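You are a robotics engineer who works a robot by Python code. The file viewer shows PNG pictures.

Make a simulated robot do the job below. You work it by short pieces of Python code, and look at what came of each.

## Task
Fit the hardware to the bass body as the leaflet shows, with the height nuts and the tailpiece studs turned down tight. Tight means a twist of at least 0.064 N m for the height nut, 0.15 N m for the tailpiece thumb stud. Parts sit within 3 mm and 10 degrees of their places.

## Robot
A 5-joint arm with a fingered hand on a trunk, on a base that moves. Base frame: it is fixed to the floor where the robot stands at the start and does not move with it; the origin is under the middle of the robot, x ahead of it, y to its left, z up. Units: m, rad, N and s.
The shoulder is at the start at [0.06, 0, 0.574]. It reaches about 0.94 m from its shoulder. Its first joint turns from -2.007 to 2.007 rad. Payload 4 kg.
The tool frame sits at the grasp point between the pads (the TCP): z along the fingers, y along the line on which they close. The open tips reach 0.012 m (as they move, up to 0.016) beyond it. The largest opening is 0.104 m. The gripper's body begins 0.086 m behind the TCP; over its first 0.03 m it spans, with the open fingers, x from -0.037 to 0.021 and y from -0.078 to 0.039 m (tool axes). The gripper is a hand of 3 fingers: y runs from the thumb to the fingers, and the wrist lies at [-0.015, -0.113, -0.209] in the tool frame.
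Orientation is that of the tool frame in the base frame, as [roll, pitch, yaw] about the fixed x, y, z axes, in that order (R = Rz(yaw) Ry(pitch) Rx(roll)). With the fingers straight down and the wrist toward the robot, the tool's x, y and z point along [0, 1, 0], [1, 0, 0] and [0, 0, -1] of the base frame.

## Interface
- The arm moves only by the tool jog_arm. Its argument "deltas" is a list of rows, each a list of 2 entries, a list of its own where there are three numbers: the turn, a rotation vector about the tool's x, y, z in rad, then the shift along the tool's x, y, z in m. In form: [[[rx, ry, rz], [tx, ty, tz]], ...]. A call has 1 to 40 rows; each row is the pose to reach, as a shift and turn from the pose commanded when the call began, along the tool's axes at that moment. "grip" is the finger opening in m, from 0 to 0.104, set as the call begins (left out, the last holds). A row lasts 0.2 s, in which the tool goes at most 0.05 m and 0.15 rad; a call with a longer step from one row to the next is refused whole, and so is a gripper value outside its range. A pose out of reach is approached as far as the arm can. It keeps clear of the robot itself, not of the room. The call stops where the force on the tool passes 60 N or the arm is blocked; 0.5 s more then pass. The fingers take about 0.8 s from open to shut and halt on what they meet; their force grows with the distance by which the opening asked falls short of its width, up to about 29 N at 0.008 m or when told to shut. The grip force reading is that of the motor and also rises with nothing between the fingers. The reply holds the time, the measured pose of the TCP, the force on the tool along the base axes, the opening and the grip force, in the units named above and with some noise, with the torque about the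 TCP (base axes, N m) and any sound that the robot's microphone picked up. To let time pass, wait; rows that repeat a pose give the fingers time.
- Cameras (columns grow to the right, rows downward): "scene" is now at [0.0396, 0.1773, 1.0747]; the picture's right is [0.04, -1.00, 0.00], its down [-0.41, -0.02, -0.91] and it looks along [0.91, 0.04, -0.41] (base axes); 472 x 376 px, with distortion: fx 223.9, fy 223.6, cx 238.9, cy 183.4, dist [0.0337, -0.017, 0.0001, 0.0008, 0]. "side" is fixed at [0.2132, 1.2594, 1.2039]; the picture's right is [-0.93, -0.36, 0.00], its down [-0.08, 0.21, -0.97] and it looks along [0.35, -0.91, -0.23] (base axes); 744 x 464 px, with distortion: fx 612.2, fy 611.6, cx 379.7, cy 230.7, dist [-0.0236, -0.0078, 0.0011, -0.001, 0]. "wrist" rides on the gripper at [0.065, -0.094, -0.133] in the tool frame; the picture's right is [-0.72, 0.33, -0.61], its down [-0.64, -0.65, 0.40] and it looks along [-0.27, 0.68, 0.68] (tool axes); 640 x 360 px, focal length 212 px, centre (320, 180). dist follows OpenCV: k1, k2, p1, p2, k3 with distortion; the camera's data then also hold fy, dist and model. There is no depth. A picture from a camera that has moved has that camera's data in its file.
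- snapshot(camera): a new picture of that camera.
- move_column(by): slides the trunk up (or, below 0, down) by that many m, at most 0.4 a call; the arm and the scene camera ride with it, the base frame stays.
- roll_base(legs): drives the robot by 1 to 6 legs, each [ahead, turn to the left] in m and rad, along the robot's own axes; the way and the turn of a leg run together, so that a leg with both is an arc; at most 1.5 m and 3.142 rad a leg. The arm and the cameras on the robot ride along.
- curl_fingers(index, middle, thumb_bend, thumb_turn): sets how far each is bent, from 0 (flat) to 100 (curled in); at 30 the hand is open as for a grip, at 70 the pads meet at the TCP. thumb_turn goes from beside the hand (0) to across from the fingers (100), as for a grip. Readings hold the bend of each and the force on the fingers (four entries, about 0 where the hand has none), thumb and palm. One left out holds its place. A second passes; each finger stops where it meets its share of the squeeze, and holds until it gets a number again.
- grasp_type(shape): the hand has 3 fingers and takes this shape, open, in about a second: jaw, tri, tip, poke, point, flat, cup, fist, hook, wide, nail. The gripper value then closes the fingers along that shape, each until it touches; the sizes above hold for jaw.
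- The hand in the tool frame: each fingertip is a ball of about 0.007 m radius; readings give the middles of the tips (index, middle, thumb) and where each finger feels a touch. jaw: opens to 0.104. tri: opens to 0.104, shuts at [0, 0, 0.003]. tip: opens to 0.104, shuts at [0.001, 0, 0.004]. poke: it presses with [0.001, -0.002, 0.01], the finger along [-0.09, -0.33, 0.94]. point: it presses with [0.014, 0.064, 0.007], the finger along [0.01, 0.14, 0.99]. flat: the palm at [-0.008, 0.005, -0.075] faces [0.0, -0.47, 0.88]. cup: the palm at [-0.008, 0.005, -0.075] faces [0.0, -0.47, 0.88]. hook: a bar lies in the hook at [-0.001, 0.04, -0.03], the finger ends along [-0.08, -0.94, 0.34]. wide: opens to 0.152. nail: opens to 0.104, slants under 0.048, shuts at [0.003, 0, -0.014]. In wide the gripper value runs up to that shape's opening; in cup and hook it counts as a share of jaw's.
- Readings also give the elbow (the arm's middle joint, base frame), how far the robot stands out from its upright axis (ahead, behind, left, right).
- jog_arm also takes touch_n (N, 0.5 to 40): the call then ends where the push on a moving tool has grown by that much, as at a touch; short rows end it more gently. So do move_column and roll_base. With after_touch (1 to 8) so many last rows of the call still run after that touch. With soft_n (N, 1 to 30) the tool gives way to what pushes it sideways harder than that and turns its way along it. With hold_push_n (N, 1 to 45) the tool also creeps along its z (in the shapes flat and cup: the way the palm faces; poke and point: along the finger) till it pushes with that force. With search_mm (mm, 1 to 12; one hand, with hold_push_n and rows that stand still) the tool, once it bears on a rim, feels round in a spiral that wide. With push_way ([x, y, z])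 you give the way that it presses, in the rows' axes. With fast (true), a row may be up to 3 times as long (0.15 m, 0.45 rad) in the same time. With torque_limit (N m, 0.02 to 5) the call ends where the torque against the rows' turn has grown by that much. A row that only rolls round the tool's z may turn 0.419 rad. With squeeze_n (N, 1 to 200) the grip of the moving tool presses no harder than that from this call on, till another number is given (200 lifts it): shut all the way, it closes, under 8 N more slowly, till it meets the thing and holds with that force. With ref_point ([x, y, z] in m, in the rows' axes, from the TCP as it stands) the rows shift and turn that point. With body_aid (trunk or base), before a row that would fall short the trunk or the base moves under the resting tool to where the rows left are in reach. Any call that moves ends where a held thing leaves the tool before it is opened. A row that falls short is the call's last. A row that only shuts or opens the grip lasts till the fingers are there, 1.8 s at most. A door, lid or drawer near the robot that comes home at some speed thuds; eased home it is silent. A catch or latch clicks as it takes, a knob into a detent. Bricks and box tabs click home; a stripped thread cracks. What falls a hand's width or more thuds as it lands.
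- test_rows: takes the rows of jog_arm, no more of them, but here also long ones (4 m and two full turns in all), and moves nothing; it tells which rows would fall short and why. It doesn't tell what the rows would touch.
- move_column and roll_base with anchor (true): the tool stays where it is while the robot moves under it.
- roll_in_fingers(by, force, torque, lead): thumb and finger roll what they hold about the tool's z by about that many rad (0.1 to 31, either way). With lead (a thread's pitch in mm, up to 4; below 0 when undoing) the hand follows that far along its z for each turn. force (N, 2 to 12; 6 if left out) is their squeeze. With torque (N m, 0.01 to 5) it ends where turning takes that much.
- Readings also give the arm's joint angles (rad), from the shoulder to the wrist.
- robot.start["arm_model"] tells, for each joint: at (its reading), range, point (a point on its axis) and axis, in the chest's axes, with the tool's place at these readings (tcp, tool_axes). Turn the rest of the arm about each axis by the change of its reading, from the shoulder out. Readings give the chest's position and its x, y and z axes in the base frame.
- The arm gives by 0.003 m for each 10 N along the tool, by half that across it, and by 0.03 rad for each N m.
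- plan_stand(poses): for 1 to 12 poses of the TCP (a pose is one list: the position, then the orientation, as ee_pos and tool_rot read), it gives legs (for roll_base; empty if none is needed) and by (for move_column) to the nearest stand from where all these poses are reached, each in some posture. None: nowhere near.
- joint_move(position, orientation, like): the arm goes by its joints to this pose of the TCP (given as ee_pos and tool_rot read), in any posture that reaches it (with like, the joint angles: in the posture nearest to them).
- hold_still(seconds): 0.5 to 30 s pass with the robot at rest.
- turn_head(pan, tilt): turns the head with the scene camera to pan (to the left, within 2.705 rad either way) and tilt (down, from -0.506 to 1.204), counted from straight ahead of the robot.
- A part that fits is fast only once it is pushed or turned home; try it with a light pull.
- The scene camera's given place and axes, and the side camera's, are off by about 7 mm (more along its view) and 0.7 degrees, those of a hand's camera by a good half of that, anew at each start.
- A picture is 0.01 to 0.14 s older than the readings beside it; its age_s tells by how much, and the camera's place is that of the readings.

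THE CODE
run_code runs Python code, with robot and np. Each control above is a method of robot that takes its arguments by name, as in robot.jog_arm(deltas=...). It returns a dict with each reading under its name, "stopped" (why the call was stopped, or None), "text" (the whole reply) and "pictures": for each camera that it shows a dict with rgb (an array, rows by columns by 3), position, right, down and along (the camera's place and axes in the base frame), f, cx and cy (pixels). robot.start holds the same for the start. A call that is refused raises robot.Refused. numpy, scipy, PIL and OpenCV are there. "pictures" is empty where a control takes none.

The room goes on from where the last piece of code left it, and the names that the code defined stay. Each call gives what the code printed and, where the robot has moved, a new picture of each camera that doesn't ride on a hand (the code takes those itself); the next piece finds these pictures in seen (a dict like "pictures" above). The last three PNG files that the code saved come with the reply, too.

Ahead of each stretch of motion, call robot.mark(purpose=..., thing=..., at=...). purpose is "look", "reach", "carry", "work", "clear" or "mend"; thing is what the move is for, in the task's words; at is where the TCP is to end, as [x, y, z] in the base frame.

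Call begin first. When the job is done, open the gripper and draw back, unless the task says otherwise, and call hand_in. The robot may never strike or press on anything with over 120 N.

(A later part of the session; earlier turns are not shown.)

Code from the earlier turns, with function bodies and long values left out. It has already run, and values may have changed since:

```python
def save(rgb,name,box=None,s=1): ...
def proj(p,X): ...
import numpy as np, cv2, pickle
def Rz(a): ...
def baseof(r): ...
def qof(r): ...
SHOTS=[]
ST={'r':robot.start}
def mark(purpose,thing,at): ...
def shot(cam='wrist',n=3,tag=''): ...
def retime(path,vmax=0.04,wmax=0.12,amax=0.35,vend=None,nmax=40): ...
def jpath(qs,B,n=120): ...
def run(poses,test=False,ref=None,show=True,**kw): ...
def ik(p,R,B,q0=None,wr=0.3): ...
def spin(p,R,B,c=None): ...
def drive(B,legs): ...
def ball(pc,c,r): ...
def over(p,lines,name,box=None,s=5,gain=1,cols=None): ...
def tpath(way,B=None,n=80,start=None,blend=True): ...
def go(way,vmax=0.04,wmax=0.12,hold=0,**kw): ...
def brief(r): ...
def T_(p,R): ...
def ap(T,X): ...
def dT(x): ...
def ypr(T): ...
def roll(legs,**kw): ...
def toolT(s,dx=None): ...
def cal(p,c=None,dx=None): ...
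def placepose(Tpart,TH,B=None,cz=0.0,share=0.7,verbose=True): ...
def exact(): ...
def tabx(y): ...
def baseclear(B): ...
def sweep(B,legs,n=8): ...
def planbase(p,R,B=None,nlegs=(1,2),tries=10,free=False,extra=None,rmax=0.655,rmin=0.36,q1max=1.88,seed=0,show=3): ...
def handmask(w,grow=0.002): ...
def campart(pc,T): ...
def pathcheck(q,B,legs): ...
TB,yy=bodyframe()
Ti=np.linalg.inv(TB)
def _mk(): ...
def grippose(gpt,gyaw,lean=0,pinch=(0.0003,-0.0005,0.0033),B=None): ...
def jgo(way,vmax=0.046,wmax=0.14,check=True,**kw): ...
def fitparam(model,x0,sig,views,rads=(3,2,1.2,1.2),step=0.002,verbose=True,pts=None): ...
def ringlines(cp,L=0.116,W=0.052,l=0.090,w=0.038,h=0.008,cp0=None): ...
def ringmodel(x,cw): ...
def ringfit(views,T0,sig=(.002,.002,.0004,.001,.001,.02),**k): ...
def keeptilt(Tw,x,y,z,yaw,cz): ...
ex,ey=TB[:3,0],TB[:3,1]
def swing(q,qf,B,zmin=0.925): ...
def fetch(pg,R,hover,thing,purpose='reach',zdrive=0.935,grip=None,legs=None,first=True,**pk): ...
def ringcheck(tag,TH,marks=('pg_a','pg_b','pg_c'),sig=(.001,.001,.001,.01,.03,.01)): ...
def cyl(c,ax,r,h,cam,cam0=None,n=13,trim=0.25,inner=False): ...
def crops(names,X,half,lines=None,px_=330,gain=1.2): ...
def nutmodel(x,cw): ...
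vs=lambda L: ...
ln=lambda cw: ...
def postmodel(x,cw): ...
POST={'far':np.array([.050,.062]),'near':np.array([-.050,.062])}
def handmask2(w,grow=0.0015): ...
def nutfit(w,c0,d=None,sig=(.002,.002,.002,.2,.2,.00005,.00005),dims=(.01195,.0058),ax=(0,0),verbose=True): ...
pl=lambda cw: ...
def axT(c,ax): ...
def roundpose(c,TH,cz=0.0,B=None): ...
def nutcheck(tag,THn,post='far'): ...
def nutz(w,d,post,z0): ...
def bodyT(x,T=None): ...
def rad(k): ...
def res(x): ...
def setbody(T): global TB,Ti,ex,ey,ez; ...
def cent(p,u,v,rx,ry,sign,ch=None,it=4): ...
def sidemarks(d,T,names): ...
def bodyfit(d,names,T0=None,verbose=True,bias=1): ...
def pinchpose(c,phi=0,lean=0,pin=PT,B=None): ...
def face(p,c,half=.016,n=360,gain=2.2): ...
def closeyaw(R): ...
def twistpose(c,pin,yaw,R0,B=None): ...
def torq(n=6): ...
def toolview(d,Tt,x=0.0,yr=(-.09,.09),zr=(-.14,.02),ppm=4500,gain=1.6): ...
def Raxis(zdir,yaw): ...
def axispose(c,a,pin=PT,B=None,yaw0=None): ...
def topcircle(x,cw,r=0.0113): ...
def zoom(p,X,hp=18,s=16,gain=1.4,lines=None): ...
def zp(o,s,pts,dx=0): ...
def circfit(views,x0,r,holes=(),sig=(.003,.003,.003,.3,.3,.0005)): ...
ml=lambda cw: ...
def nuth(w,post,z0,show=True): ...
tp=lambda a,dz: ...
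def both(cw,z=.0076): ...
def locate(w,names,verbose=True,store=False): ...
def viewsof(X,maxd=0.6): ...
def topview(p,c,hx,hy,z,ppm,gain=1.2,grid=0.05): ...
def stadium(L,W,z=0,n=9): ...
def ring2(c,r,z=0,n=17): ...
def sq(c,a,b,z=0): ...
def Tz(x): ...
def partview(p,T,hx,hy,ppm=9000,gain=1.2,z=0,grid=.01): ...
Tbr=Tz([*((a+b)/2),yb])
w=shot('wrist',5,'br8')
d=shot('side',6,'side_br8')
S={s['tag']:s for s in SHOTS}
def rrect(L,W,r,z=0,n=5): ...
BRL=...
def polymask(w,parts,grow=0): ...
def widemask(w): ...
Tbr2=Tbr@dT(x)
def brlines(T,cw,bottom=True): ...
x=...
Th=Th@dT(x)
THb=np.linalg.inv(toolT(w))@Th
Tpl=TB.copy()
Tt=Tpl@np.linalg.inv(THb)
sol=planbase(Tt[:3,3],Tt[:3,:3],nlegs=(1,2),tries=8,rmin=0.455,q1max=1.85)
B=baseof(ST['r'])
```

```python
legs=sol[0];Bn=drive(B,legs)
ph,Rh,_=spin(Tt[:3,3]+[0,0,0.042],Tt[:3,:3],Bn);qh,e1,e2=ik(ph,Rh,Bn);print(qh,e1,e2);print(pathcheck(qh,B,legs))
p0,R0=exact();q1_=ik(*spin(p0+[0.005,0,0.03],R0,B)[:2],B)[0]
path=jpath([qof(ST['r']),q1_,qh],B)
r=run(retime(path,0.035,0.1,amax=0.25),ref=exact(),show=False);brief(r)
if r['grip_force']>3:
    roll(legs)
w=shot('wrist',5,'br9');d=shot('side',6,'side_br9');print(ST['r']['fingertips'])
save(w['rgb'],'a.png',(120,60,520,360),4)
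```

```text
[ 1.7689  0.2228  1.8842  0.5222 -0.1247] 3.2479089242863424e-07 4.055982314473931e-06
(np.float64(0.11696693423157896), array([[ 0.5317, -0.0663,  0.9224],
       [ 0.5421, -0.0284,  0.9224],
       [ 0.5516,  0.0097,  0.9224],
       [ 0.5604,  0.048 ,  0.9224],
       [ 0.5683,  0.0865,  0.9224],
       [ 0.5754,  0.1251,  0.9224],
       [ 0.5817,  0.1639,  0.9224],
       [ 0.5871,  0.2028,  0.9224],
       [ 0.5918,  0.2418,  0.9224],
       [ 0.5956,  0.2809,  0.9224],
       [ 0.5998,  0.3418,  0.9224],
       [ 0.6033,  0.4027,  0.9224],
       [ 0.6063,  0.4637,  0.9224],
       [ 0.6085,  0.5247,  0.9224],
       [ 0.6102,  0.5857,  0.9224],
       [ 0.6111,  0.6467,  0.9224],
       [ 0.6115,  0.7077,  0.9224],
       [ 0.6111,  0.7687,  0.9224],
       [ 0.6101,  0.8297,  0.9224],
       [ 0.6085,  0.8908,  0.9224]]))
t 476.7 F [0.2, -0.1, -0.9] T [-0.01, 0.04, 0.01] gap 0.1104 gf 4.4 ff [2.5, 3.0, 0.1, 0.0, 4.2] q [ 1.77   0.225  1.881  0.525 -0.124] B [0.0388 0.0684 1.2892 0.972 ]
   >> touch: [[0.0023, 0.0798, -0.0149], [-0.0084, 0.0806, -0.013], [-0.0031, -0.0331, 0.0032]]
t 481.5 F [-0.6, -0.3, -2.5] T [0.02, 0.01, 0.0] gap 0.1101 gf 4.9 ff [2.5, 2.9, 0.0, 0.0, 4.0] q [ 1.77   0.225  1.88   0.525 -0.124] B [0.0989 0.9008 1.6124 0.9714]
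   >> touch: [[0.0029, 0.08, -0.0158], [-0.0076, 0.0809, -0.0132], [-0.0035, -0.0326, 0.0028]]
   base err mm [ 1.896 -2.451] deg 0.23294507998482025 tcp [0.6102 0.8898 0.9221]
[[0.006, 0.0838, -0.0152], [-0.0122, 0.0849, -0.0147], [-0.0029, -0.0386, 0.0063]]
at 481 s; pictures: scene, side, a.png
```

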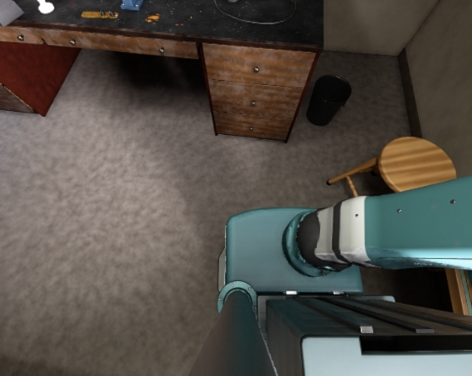

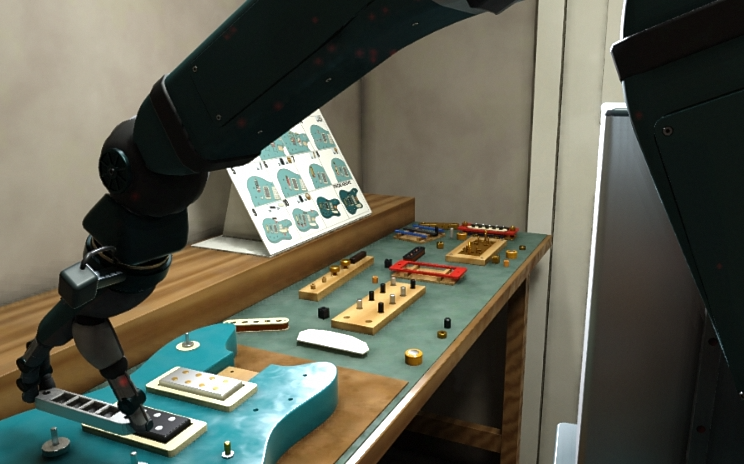

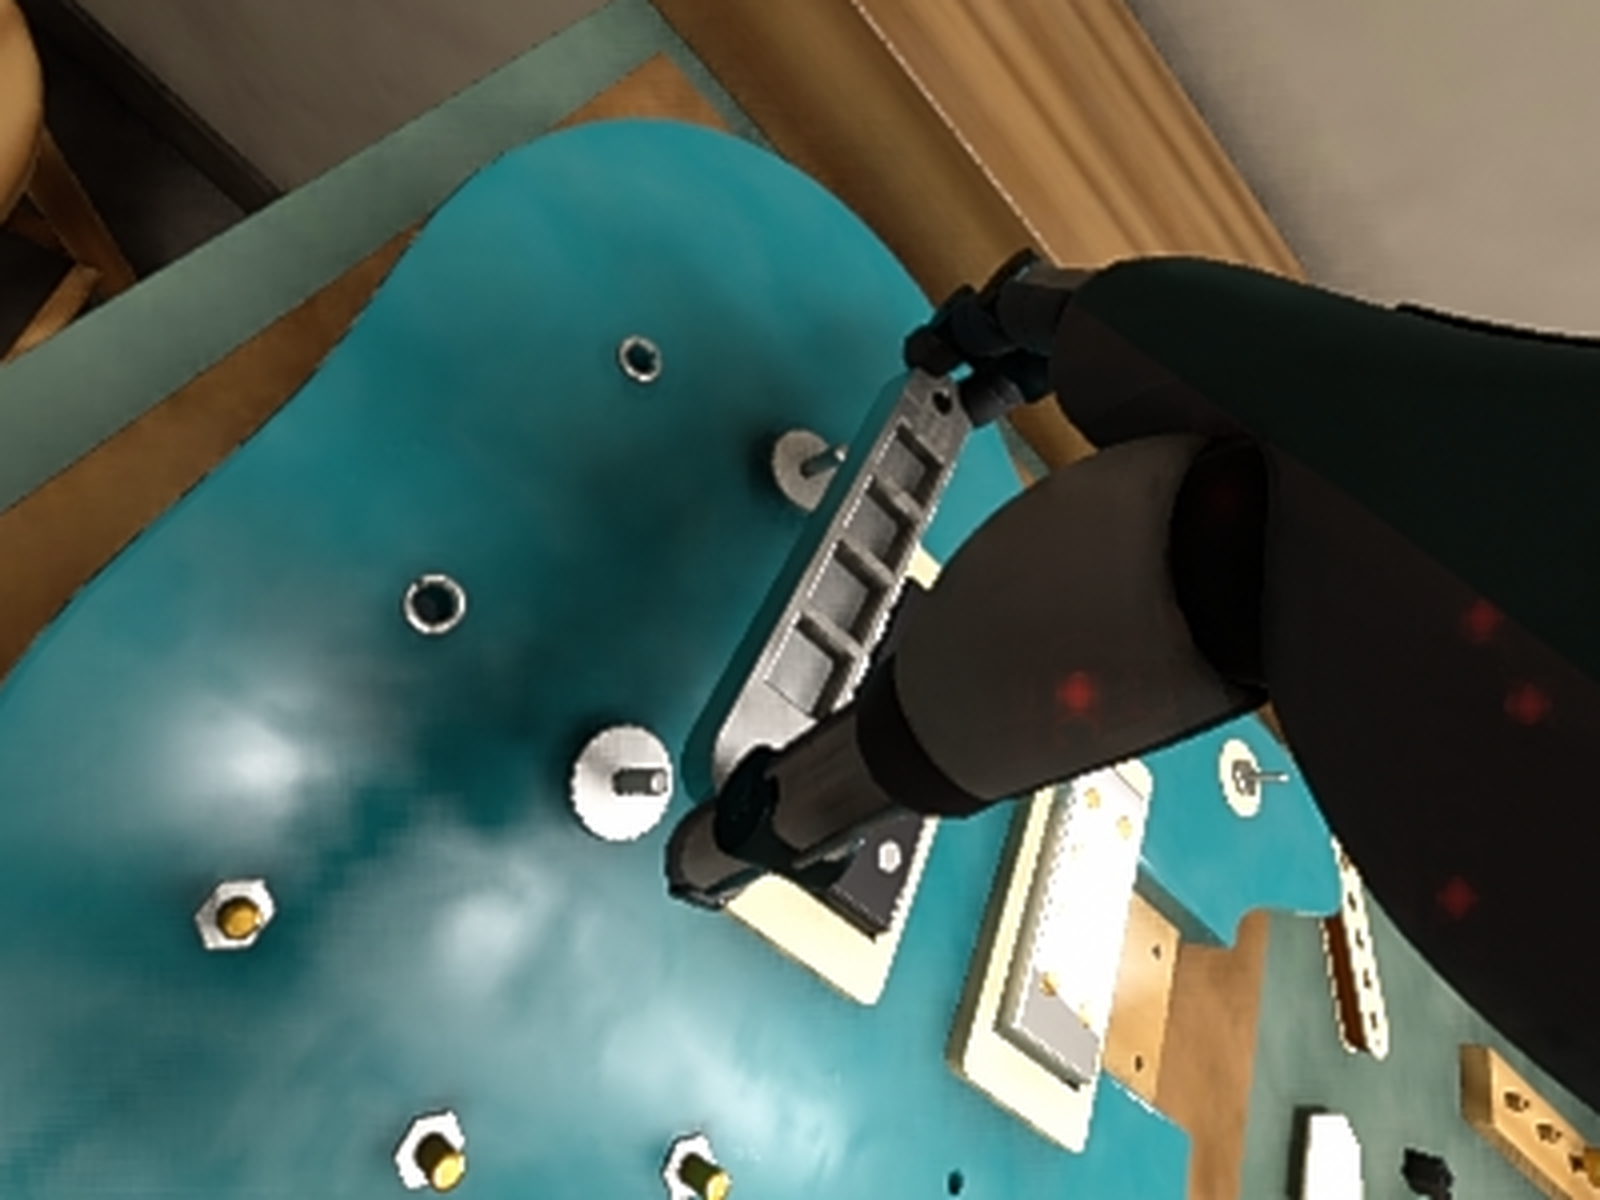

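```python
Tn=bodyfit(d,['tr_r','pg_a','pg_b','pg_c'])
locate(w,['bu_n','bu_f','pg_a'])
def brfit(w,d,TH,sig=(.002,.002,.001,.05,.015,.02),show=True):
    Th=toolT(w)@TH
    V=[(cal(w),widemask(w),1)]+([(cal(d),None,.7)] if d is not None else [])
    x=fitparam(lambda x,cw:brlines(Th@dT(x),cw),np.zeros(6),sig,V,rads=(2,1.5,1,1))
    Th=Th@dT(x);print('in body',(ap(Ti,Th[:3,3])*1e3).round(1),ypr(Ti@Th).round(2),'holes(bottom)',[(ap(Ti@Th,[s*.05,0,-.011])*1e3).round(1) for s in(-1,1)])
    if show:
        ml=lambda cw:brlines(Th,cw)+sum([postmodel([*POST[k],.025,.0025],cw) for k in POST],[])
        a=over(w,ml(cal(w)['position']),None,(250,135,390,285),5,1.4);b=over(d,ml(cal(d)['position']),None,(10,364,160,464),7.5,1.3)
        save(a,'a.png');save(b,'b.png')
    return np.linalg.inv(toolT(w))@Th
THb=brfit(w,d,THb);print(THb.round(4))
```

```text
body moved [ 0.84 -1.03 -0.58] res {'tr_r': 1.18, 'pg_a': 0.18, 'pg_b': 0.03, 'pg_c': 0.68}
     bu_n [-0.   0.1] 119
     bu_f [ 0.4 -0.1] 89
   located 2 dx [-0.07  0.1   0.31] res 0.14
   n 458 med px 0.24 x [  0.9   -0.2   -0.59  13.16 -16.06   0.92] +- [0.14 0.09 0.11 5.33 2.54 2.24]
in body [ 2.7 60.9 59.7] [ 0.22 -0.82  0.81] holes(bottom) [array([-47.1,  60.9,  48. ]), array([52.9, 61.3, 49.5])]
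[[ 0.0022  0.9972 -0.0741 -0.0034]
 [ 0.9883 -0.0135 -0.1518  0.026 ]
 [-0.1524 -0.0729 -0.9856 -0.0056]
 [ 0.      0.      0.      1.    ]]
at 481 s; pictures: a.png, b.png
```

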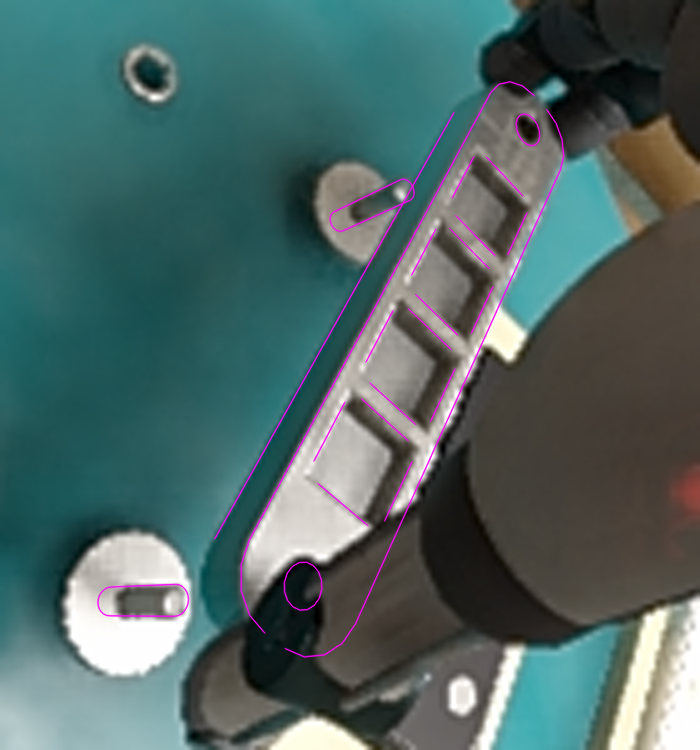

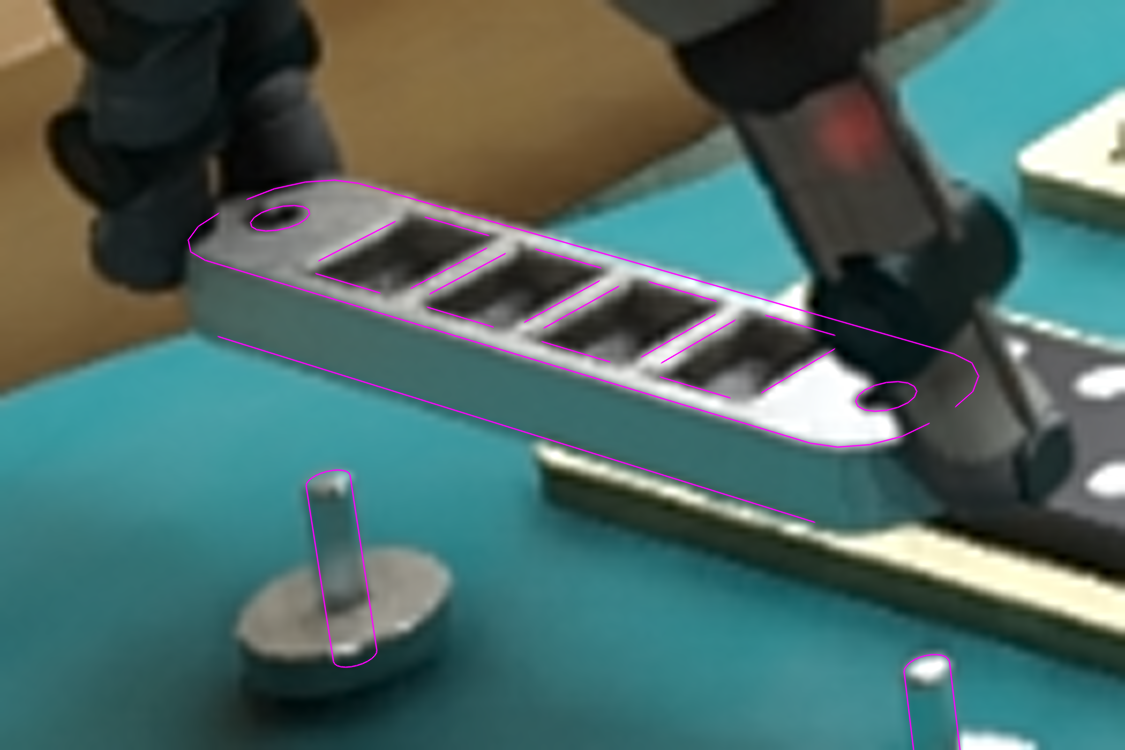

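```python
def bodyT3(x,y,z,yaw=0):
    T=TB.copy();T[:3,:3]=TB[:3,:3]@Rz(yaw);T[:3,3]=ap(TB,[x,y,z]);return T
p,R=placepose(bodyT3(0,.062,.039),THb,cz=-.011,share=0.9)[:2]
r=go([(p+[0,0,.005],R),(p,R)],vmax=0.012)
w=shot('wrist',5,'br10');d=shot('side',6,'side_br10');locate(w,['bu_n','bu_f'])
THb=brfit(w,d,THb,sig=(.001,.001,.001,.02,.01,.01))
```

```text
tilt 0.89 yaw 0.19 deg left
t 482.7 F [-0.3, 0.2, -2.0] T [-0.02, 0.03, 0.0] gap 0.1101 gf 4.3 ff [2.5, 3.0, 0.0, 0.1, 4.0] q [ 1.77   0.251  1.906  0.483 -0.124] B [0.0989 0.901  1.6132 0.9714]
   >> touch: [[0.0025, 0.0798, -0.0143], [-0.0073, 0.0808, -0.0124], [-0.0029, -0.0331, 0.0033]]
   at [0.608  0.8909 0.901 ] err mm [ 0.4381  0.1556 -0.3705] deg [-0.0619 -0.1149  0.1115]
     bu_n [0.1 0.2] 107
     bu_f [0.2 0.3] 76
   located 2 dx [-0.22 -0.03  0.13] res 0.06
   n 415 med px 0.21 x [-0.26  0.06  0.16 -1.02  2.33 -0.82] +- [0.15 0.1  0.13 5.3  2.54 2.23]
in body [ 0.1 61.9 38.7] [ 0.25 -0.11  0.77] holes(bottom) [array([-49.9,  61.8,  27.6]), array([50.1, 62.3, 27.8])]
at 483 s; pictures: scene, side, a.png, b.png
```

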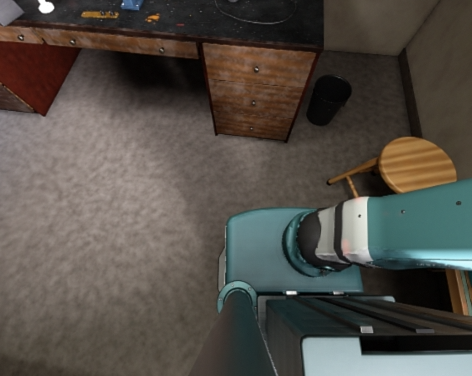

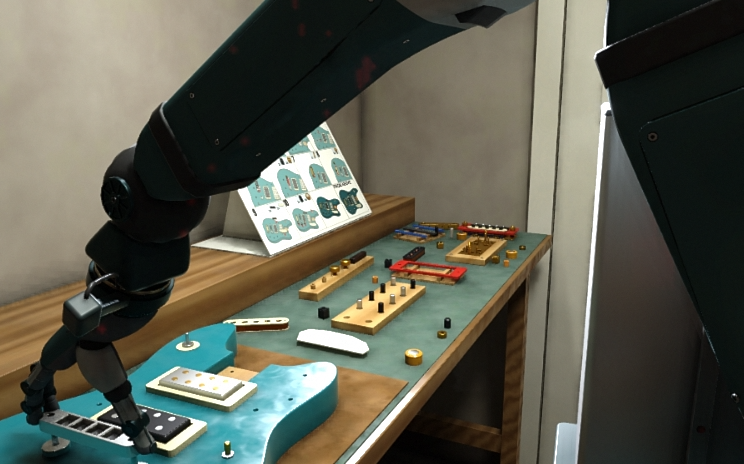

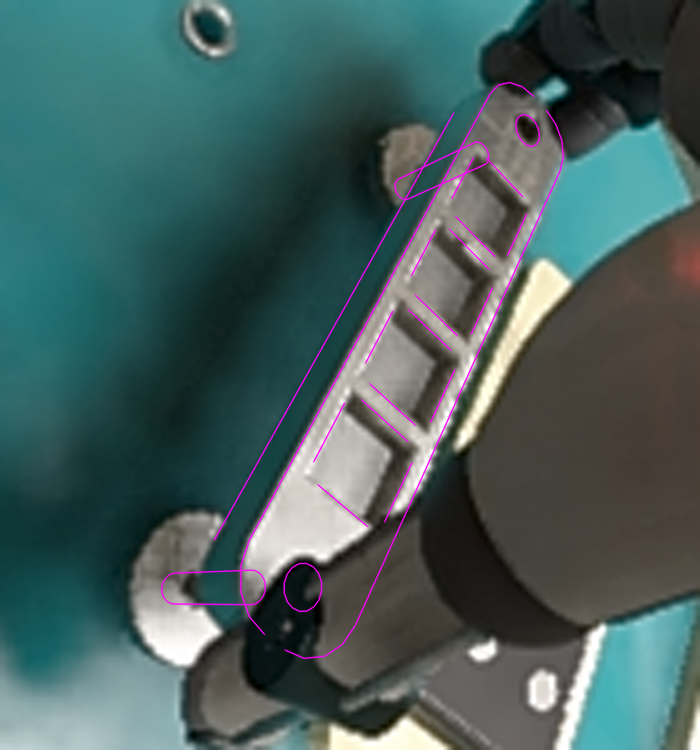

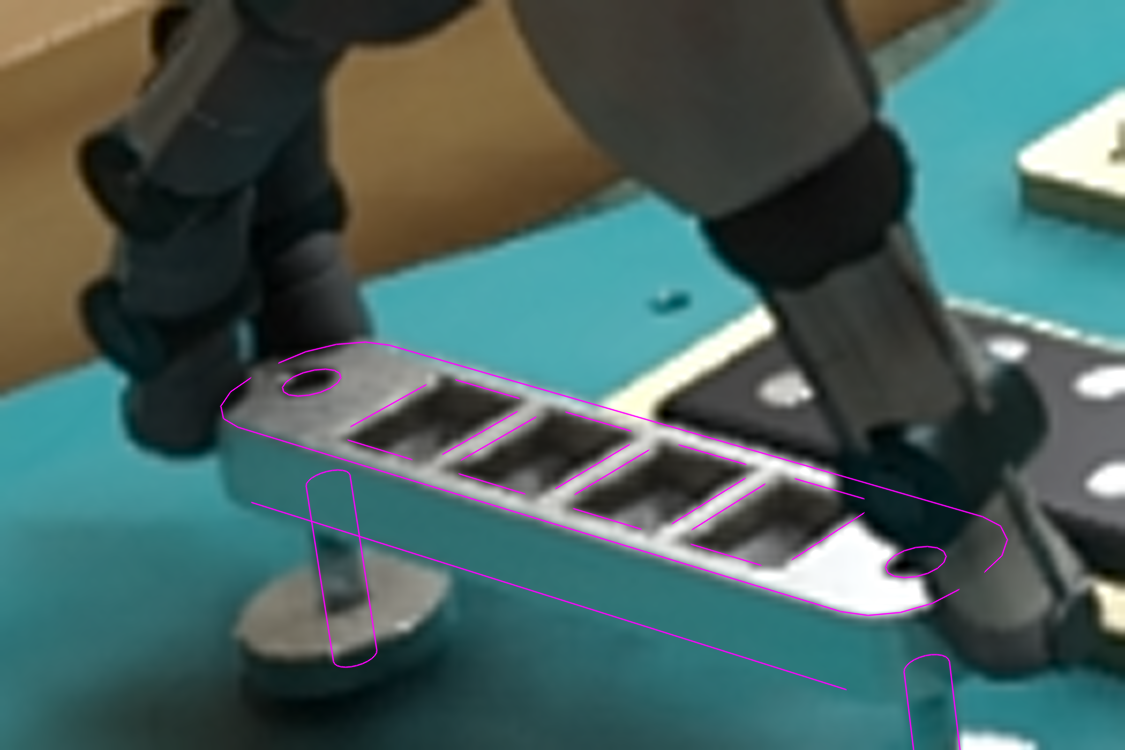

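```python
p0,R0=exact()
poses=[(p0-[0,0,z],R0) for z in [.0012,.0028,.0045,.007,.010,.013,.016,.018,.0195,.021,.022]]
r=run(poses,ref=(p0,R0),touch_n=2.5)
w=shot('wrist',5,'br11');d=shot('side',6,'side_br11');locate(w,['bu_n','bu_f'])
THb2=brfit(w,d,THb,sig=(.001,.001,.002,.02,.02,.01))
```

```text
t 485.5 F [-0.5, -0.5, 0.2] T [0.0, 0.1, 0.0] gap 0.1101 gf 4.8 ff [2.5, 3.0, 0.1, 0.1, 4.4] q [ 1.768  0.278  1.93   0.435 -0.124] B [0.0989 0.901  1.6132 0.9713]
   >> touch: [[0.0023, 0.0798, -0.0148], [-0.0074, 0.0813, -0.0131], [-0.0036, -0.0335, 0.0029]] | stopped in row 11: the force on the tool changed by as much as was asked; the commanded pose now lies on the row's line, as far along as the tool got
   err mm [0.4669 0.9    3.4724] rot deg [ 0.0508  0.165  -0.0194]
     bu_n [0.4 0.7] 110
     bu_f [0.5 0.6] 86
   located 2 dx [-0.7  -0.34  0.15] res 0.06
   n 404 med px 0.18 x [ 0.3  -0.06  0.05 -5.39 -1.42 -0.55] +- [0.15 0.1  0.14 5.24 3.07 2.34]
in body [-0.  62.1 19.9] [ 0.18 -0.08  0.54] holes(bottom) [array([-50. ,  62.1,   8.9]), array([50. , 62.4,  9. ])]
at 486 s; pictures: scene, side, a.png, b.png
```

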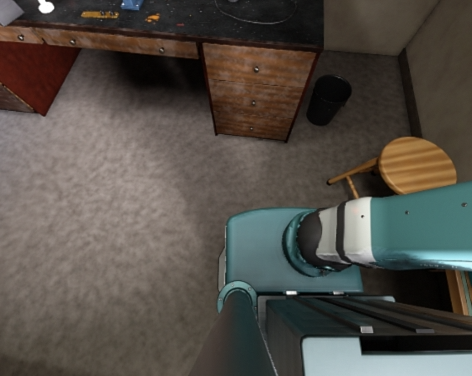

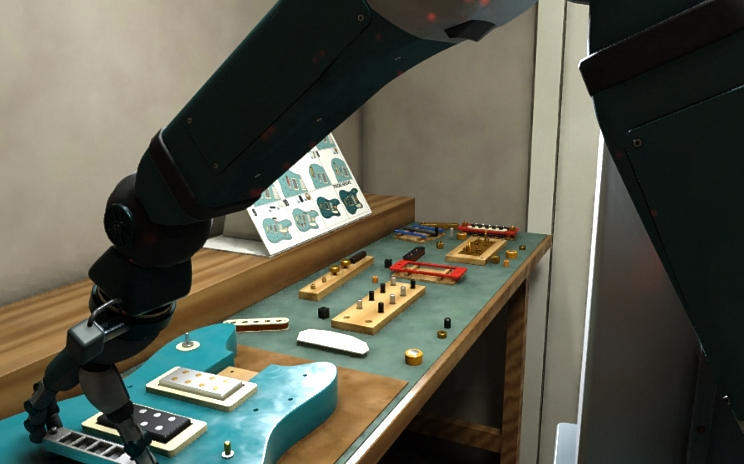

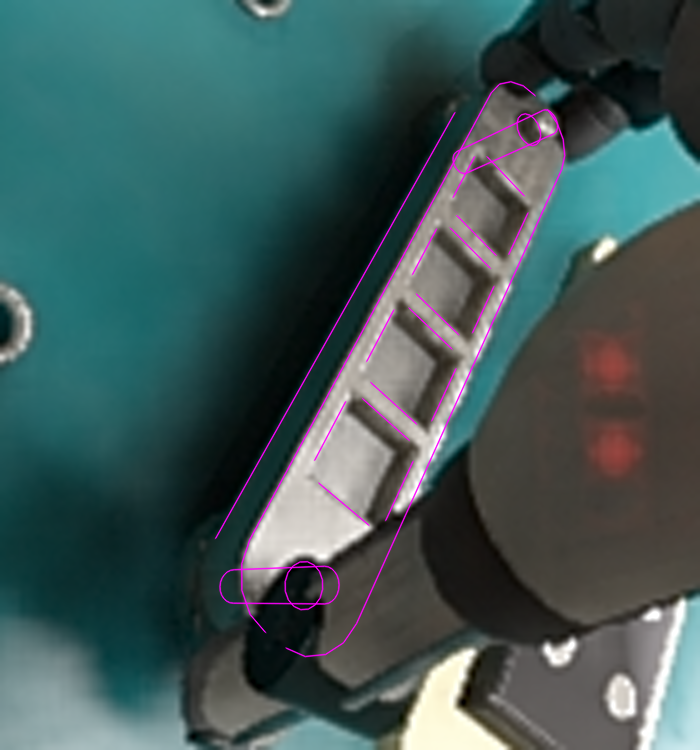

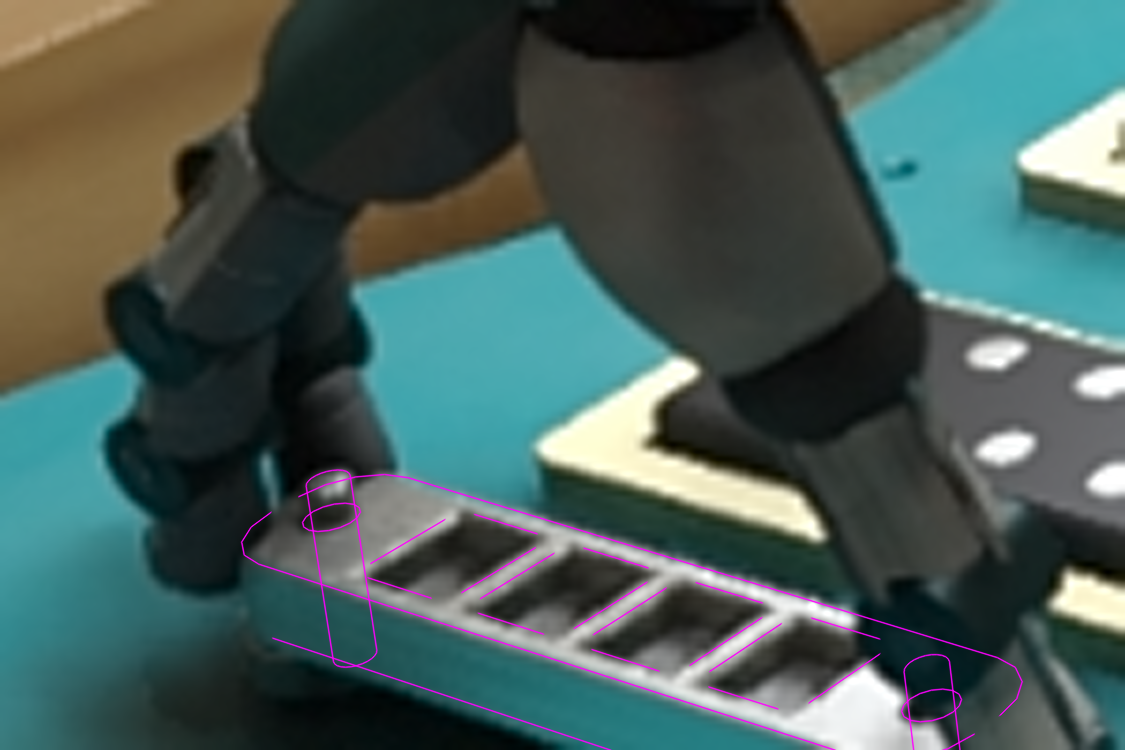

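```python
d=shot('side',10,'side_br11b')
Th=toolT(w)@THb2
def ml(cw):
    L=[ap(Th,l) for l in rrect(.117,.022,.009,-.012)]+[ap(Th,l) for l in rrect(.117,.022,.009,0)]
    return L+cyl(ap(TB,[.05,.062,.008]),[0,0,1],.012,.006,cw,inner=True)
a=over(d,[],None,(34,420,84,464),14,2.6);b=over(d,ml(cal(d)['position']),None,(34,420,84,464),14,2.6)
save(np.hstack([a,b]),'a.png')
d9=[s for s in SHOTS if s['tag']=='side_br9'][0];w9=[s for s in SHOTS if s['tag']=='br9'][0];T9=toolT(w9)@THb
save(over(d9,[ap(T9,l) for l in rrect(.117,.022,.009,-.012)]+[ap(T9,l) for l in rrect(.117,.022,.009,0)],None,(28,380,148,444),12,1.5),'b.png')
```

```text
at 486 s; pictures: a.png, b.png
```

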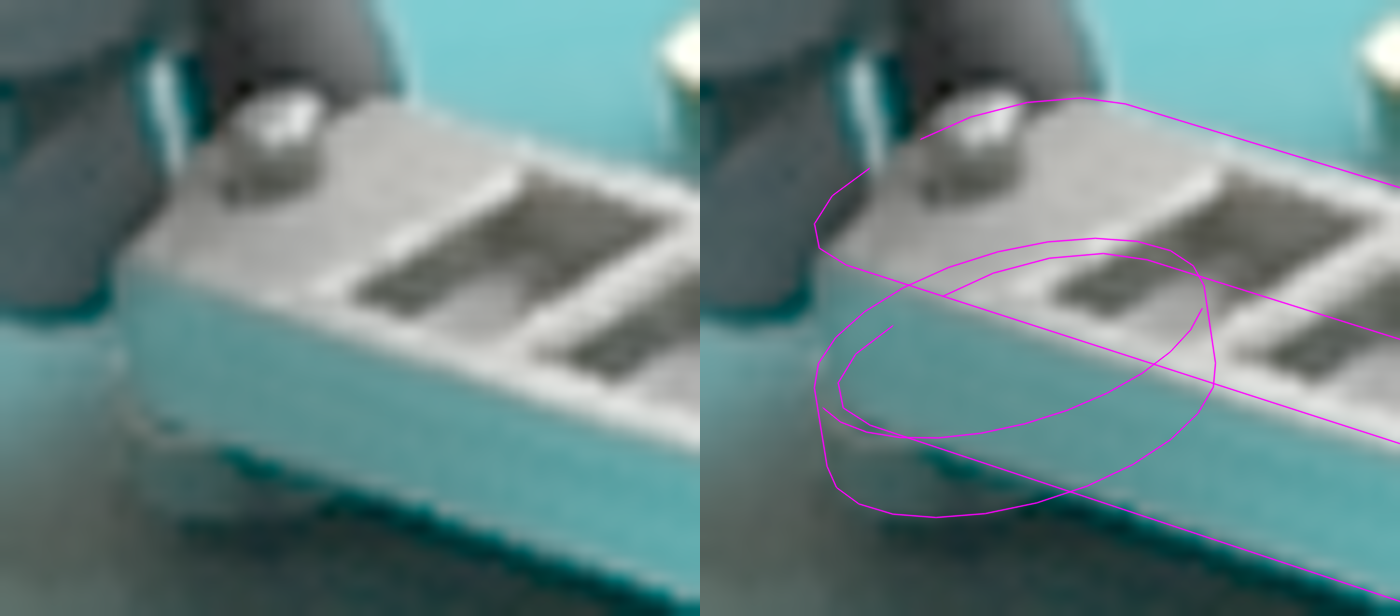

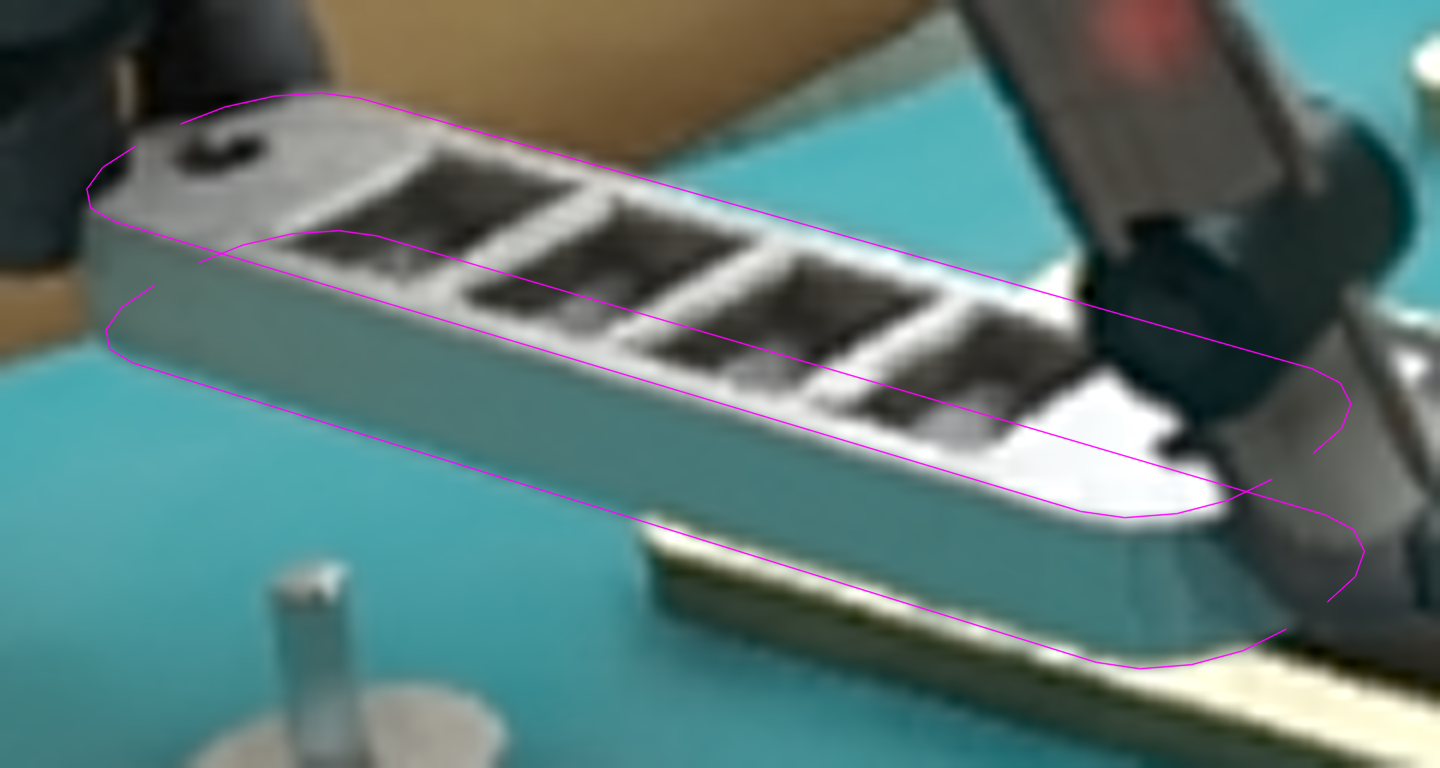

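```python
p0,R0=exact();pe=p0+[-0.005,-0.01,0.065]
mark('clear','bridge',pe)
B=baseof(ST['r'])
poses=[(p0+ex*.001,R0),(p0+ex*.0025+[0,0,.001],R0)]+retime(tpath([(p0+ex*.003+[0,0,.02],R0),spin(pe,R0,B)[:2]],start=(p0+ex*.0025+[0,0,.001],R0)),0.025,0.1)
r=run(poses,ref=(p0,R0),grip=0.135)
w=shot('wrist',5,'br12');d=shot('side',6,'side_br12');locate(w,['bu_n','bu_f'])
x=fitparam(lambda x,cw:brlines(bodyT3(0,.062,.02)@dT(x),cw),np.zeros(6),(.001,.001,.001,.02,.02,.02),[(cal(w),widemask(w),1),(cal(d),None,.7)],rads=(2,1.5,1,1))
BRX=x.copy()
save(crops([w,d],ap(TB,[0,.062,.02]),.07,lambda cw:brlines(bodyT3(0,.062,.02)@dT(x),cw),px_=700),'a.png')
SAD={'A':(0.645,0.385),'B':(0.63,0.078),'C':(0.572,-0.105),'D':(0.428,-0.03)}
for k,v in SAD.items(): print(k,[(float(a),b,c) for a,b,c,_ in viewsof([*v,.834],.7)[:12]])
```

```text
t 487.6 F [-0.1, -0.2, -1.0] T [-0.01, 0.0, -0.01] gap 0.1353 gf 0.0 ff [0.0, 0.0, 0.1, 0.0, 0.1] q [ 1.789  0.187  1.852  0.602 -0.119] B [0.0989 0.9011 1.6131 0.9714]
   err mm [1.3641 0.0449 1.2655] rot deg [ 0.0712 -0.1178 -0.2253]
     bu_n [0.7 0.9] 134
     bu_f [0.7 0.7] 96
   located 2 dx [-0.82 -0.54  0.24] res 0.09
   n 468 med px 0.13 x [-0.22  0.42 -0.06  8.71  0.03  3.95] +- [0.1  0.07 0.1  5.68 2.52 1.77]
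A [(0.42, 29, 'cp2'), (0.51, 113, 'n2c'), (0.53, 16, 'bp4'), (0.53, 17, 'bp5'), (0.53, 27, 'cp1'), (0.54, 112, 'n2b'), (0.64, 14, 'bp3'), (0.7, 110, 'n2a'), (0.74, 30, 'cp3'), (0.82, 10, 'bp1'), (0.83, 12, 'bp2'), (0.84, 18, 'bp6')]
B [(0.37, 44, 'rb2'), (0.5, 42, 'rb1'), (0.63, 45, 'rb3'), (1.08, 137, 'br2'), (1.09, 138, 'br3'), (1.09, 139, 'br3b'), (1.09, 140, 'br4'), (1.09, 141, 'br4'), (1.09, 142, 'br5'), (1.09, 143, 'br6'), (1.09, 144, 'br7'), (1.12, 81, 'n1c')]
C [(1.29, 137, 'br2'), (1.29, 141, 'br4'), (1.29, 142, 'br5'), (1.29, 143, 'br6'), (1.3, 138, 'br3'), (1.3, 139, 'br3b'), (1.3, 140, 'br4'), (1.3, 144, 'br7'), (1.44, 145, 'br8'), (1.5, 81, 'n1c'), (1.5, 82, 'n1d'), (1.5, 135, 'br1')]
D [(0.79, 137, 'br2'), (0.8, 141, 'br4'), (0.8, 142, 'br5'), (0.8, 143, 'br6'), (0.81, 138, 'br3'), (0.81, 139, 'br3b'), (0.81, 140, 'br4'), (0.82, 144, 'br7'), (0.96, 145, 'br8'), (1.0, 135, 'br1'), (1.61, 64, 'ra2'), (1.69, 62, 'ra1')]
at 488 s; pictures: scene, side, a.png
```

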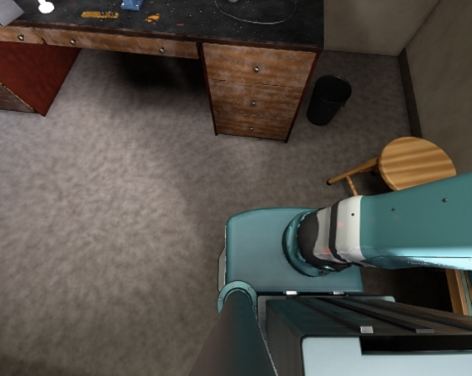

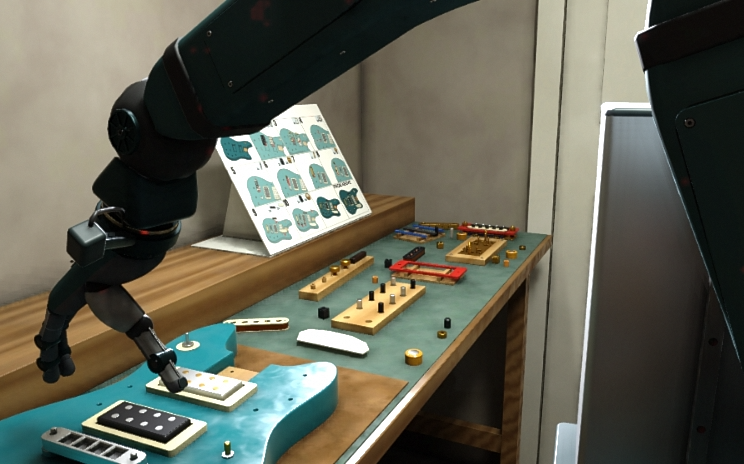

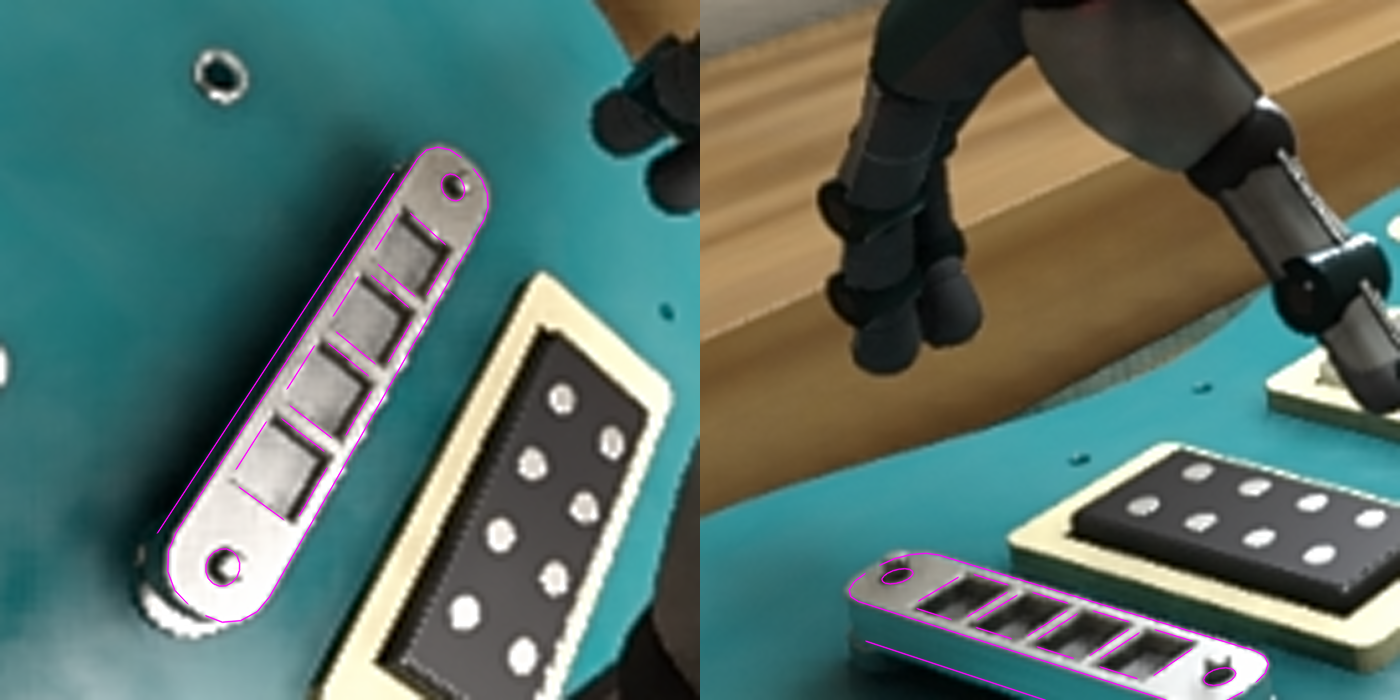

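```python
S={s['tag']:s for s in SHOTS}
def tv(t,k,z=.835,h=.022): 
    im=topview(S[t] if isinstance(t,str) else SHOTS[t],SAD[k],h,h,z,8000,2.0,.01);cv2.putText(im,str(t)+' '+k,(100,340),0,.7,(255,255,255),2);return im
save(np.vstack([np.hstack([tv(t,'A') for t in ['cp2','bp4','cp1','bp3']]),np.hstack([tv(t,'B') for t in ['rb2','rb1','rb3','n2a']])]),'a.png')
save(np.vstack([np.hstack([tv(t,'C') for t in ['n1c','br1','br8',0]]),np.hstack([tv(t,'D') for t in ['br2','br8','br1','ra2']])]),'b.png')
save(S['side_br12']['rgb'],'c.png',(370,225,530,285),9)
```

```text
at 488 s; pictures: a.png, b.png, c.png
```

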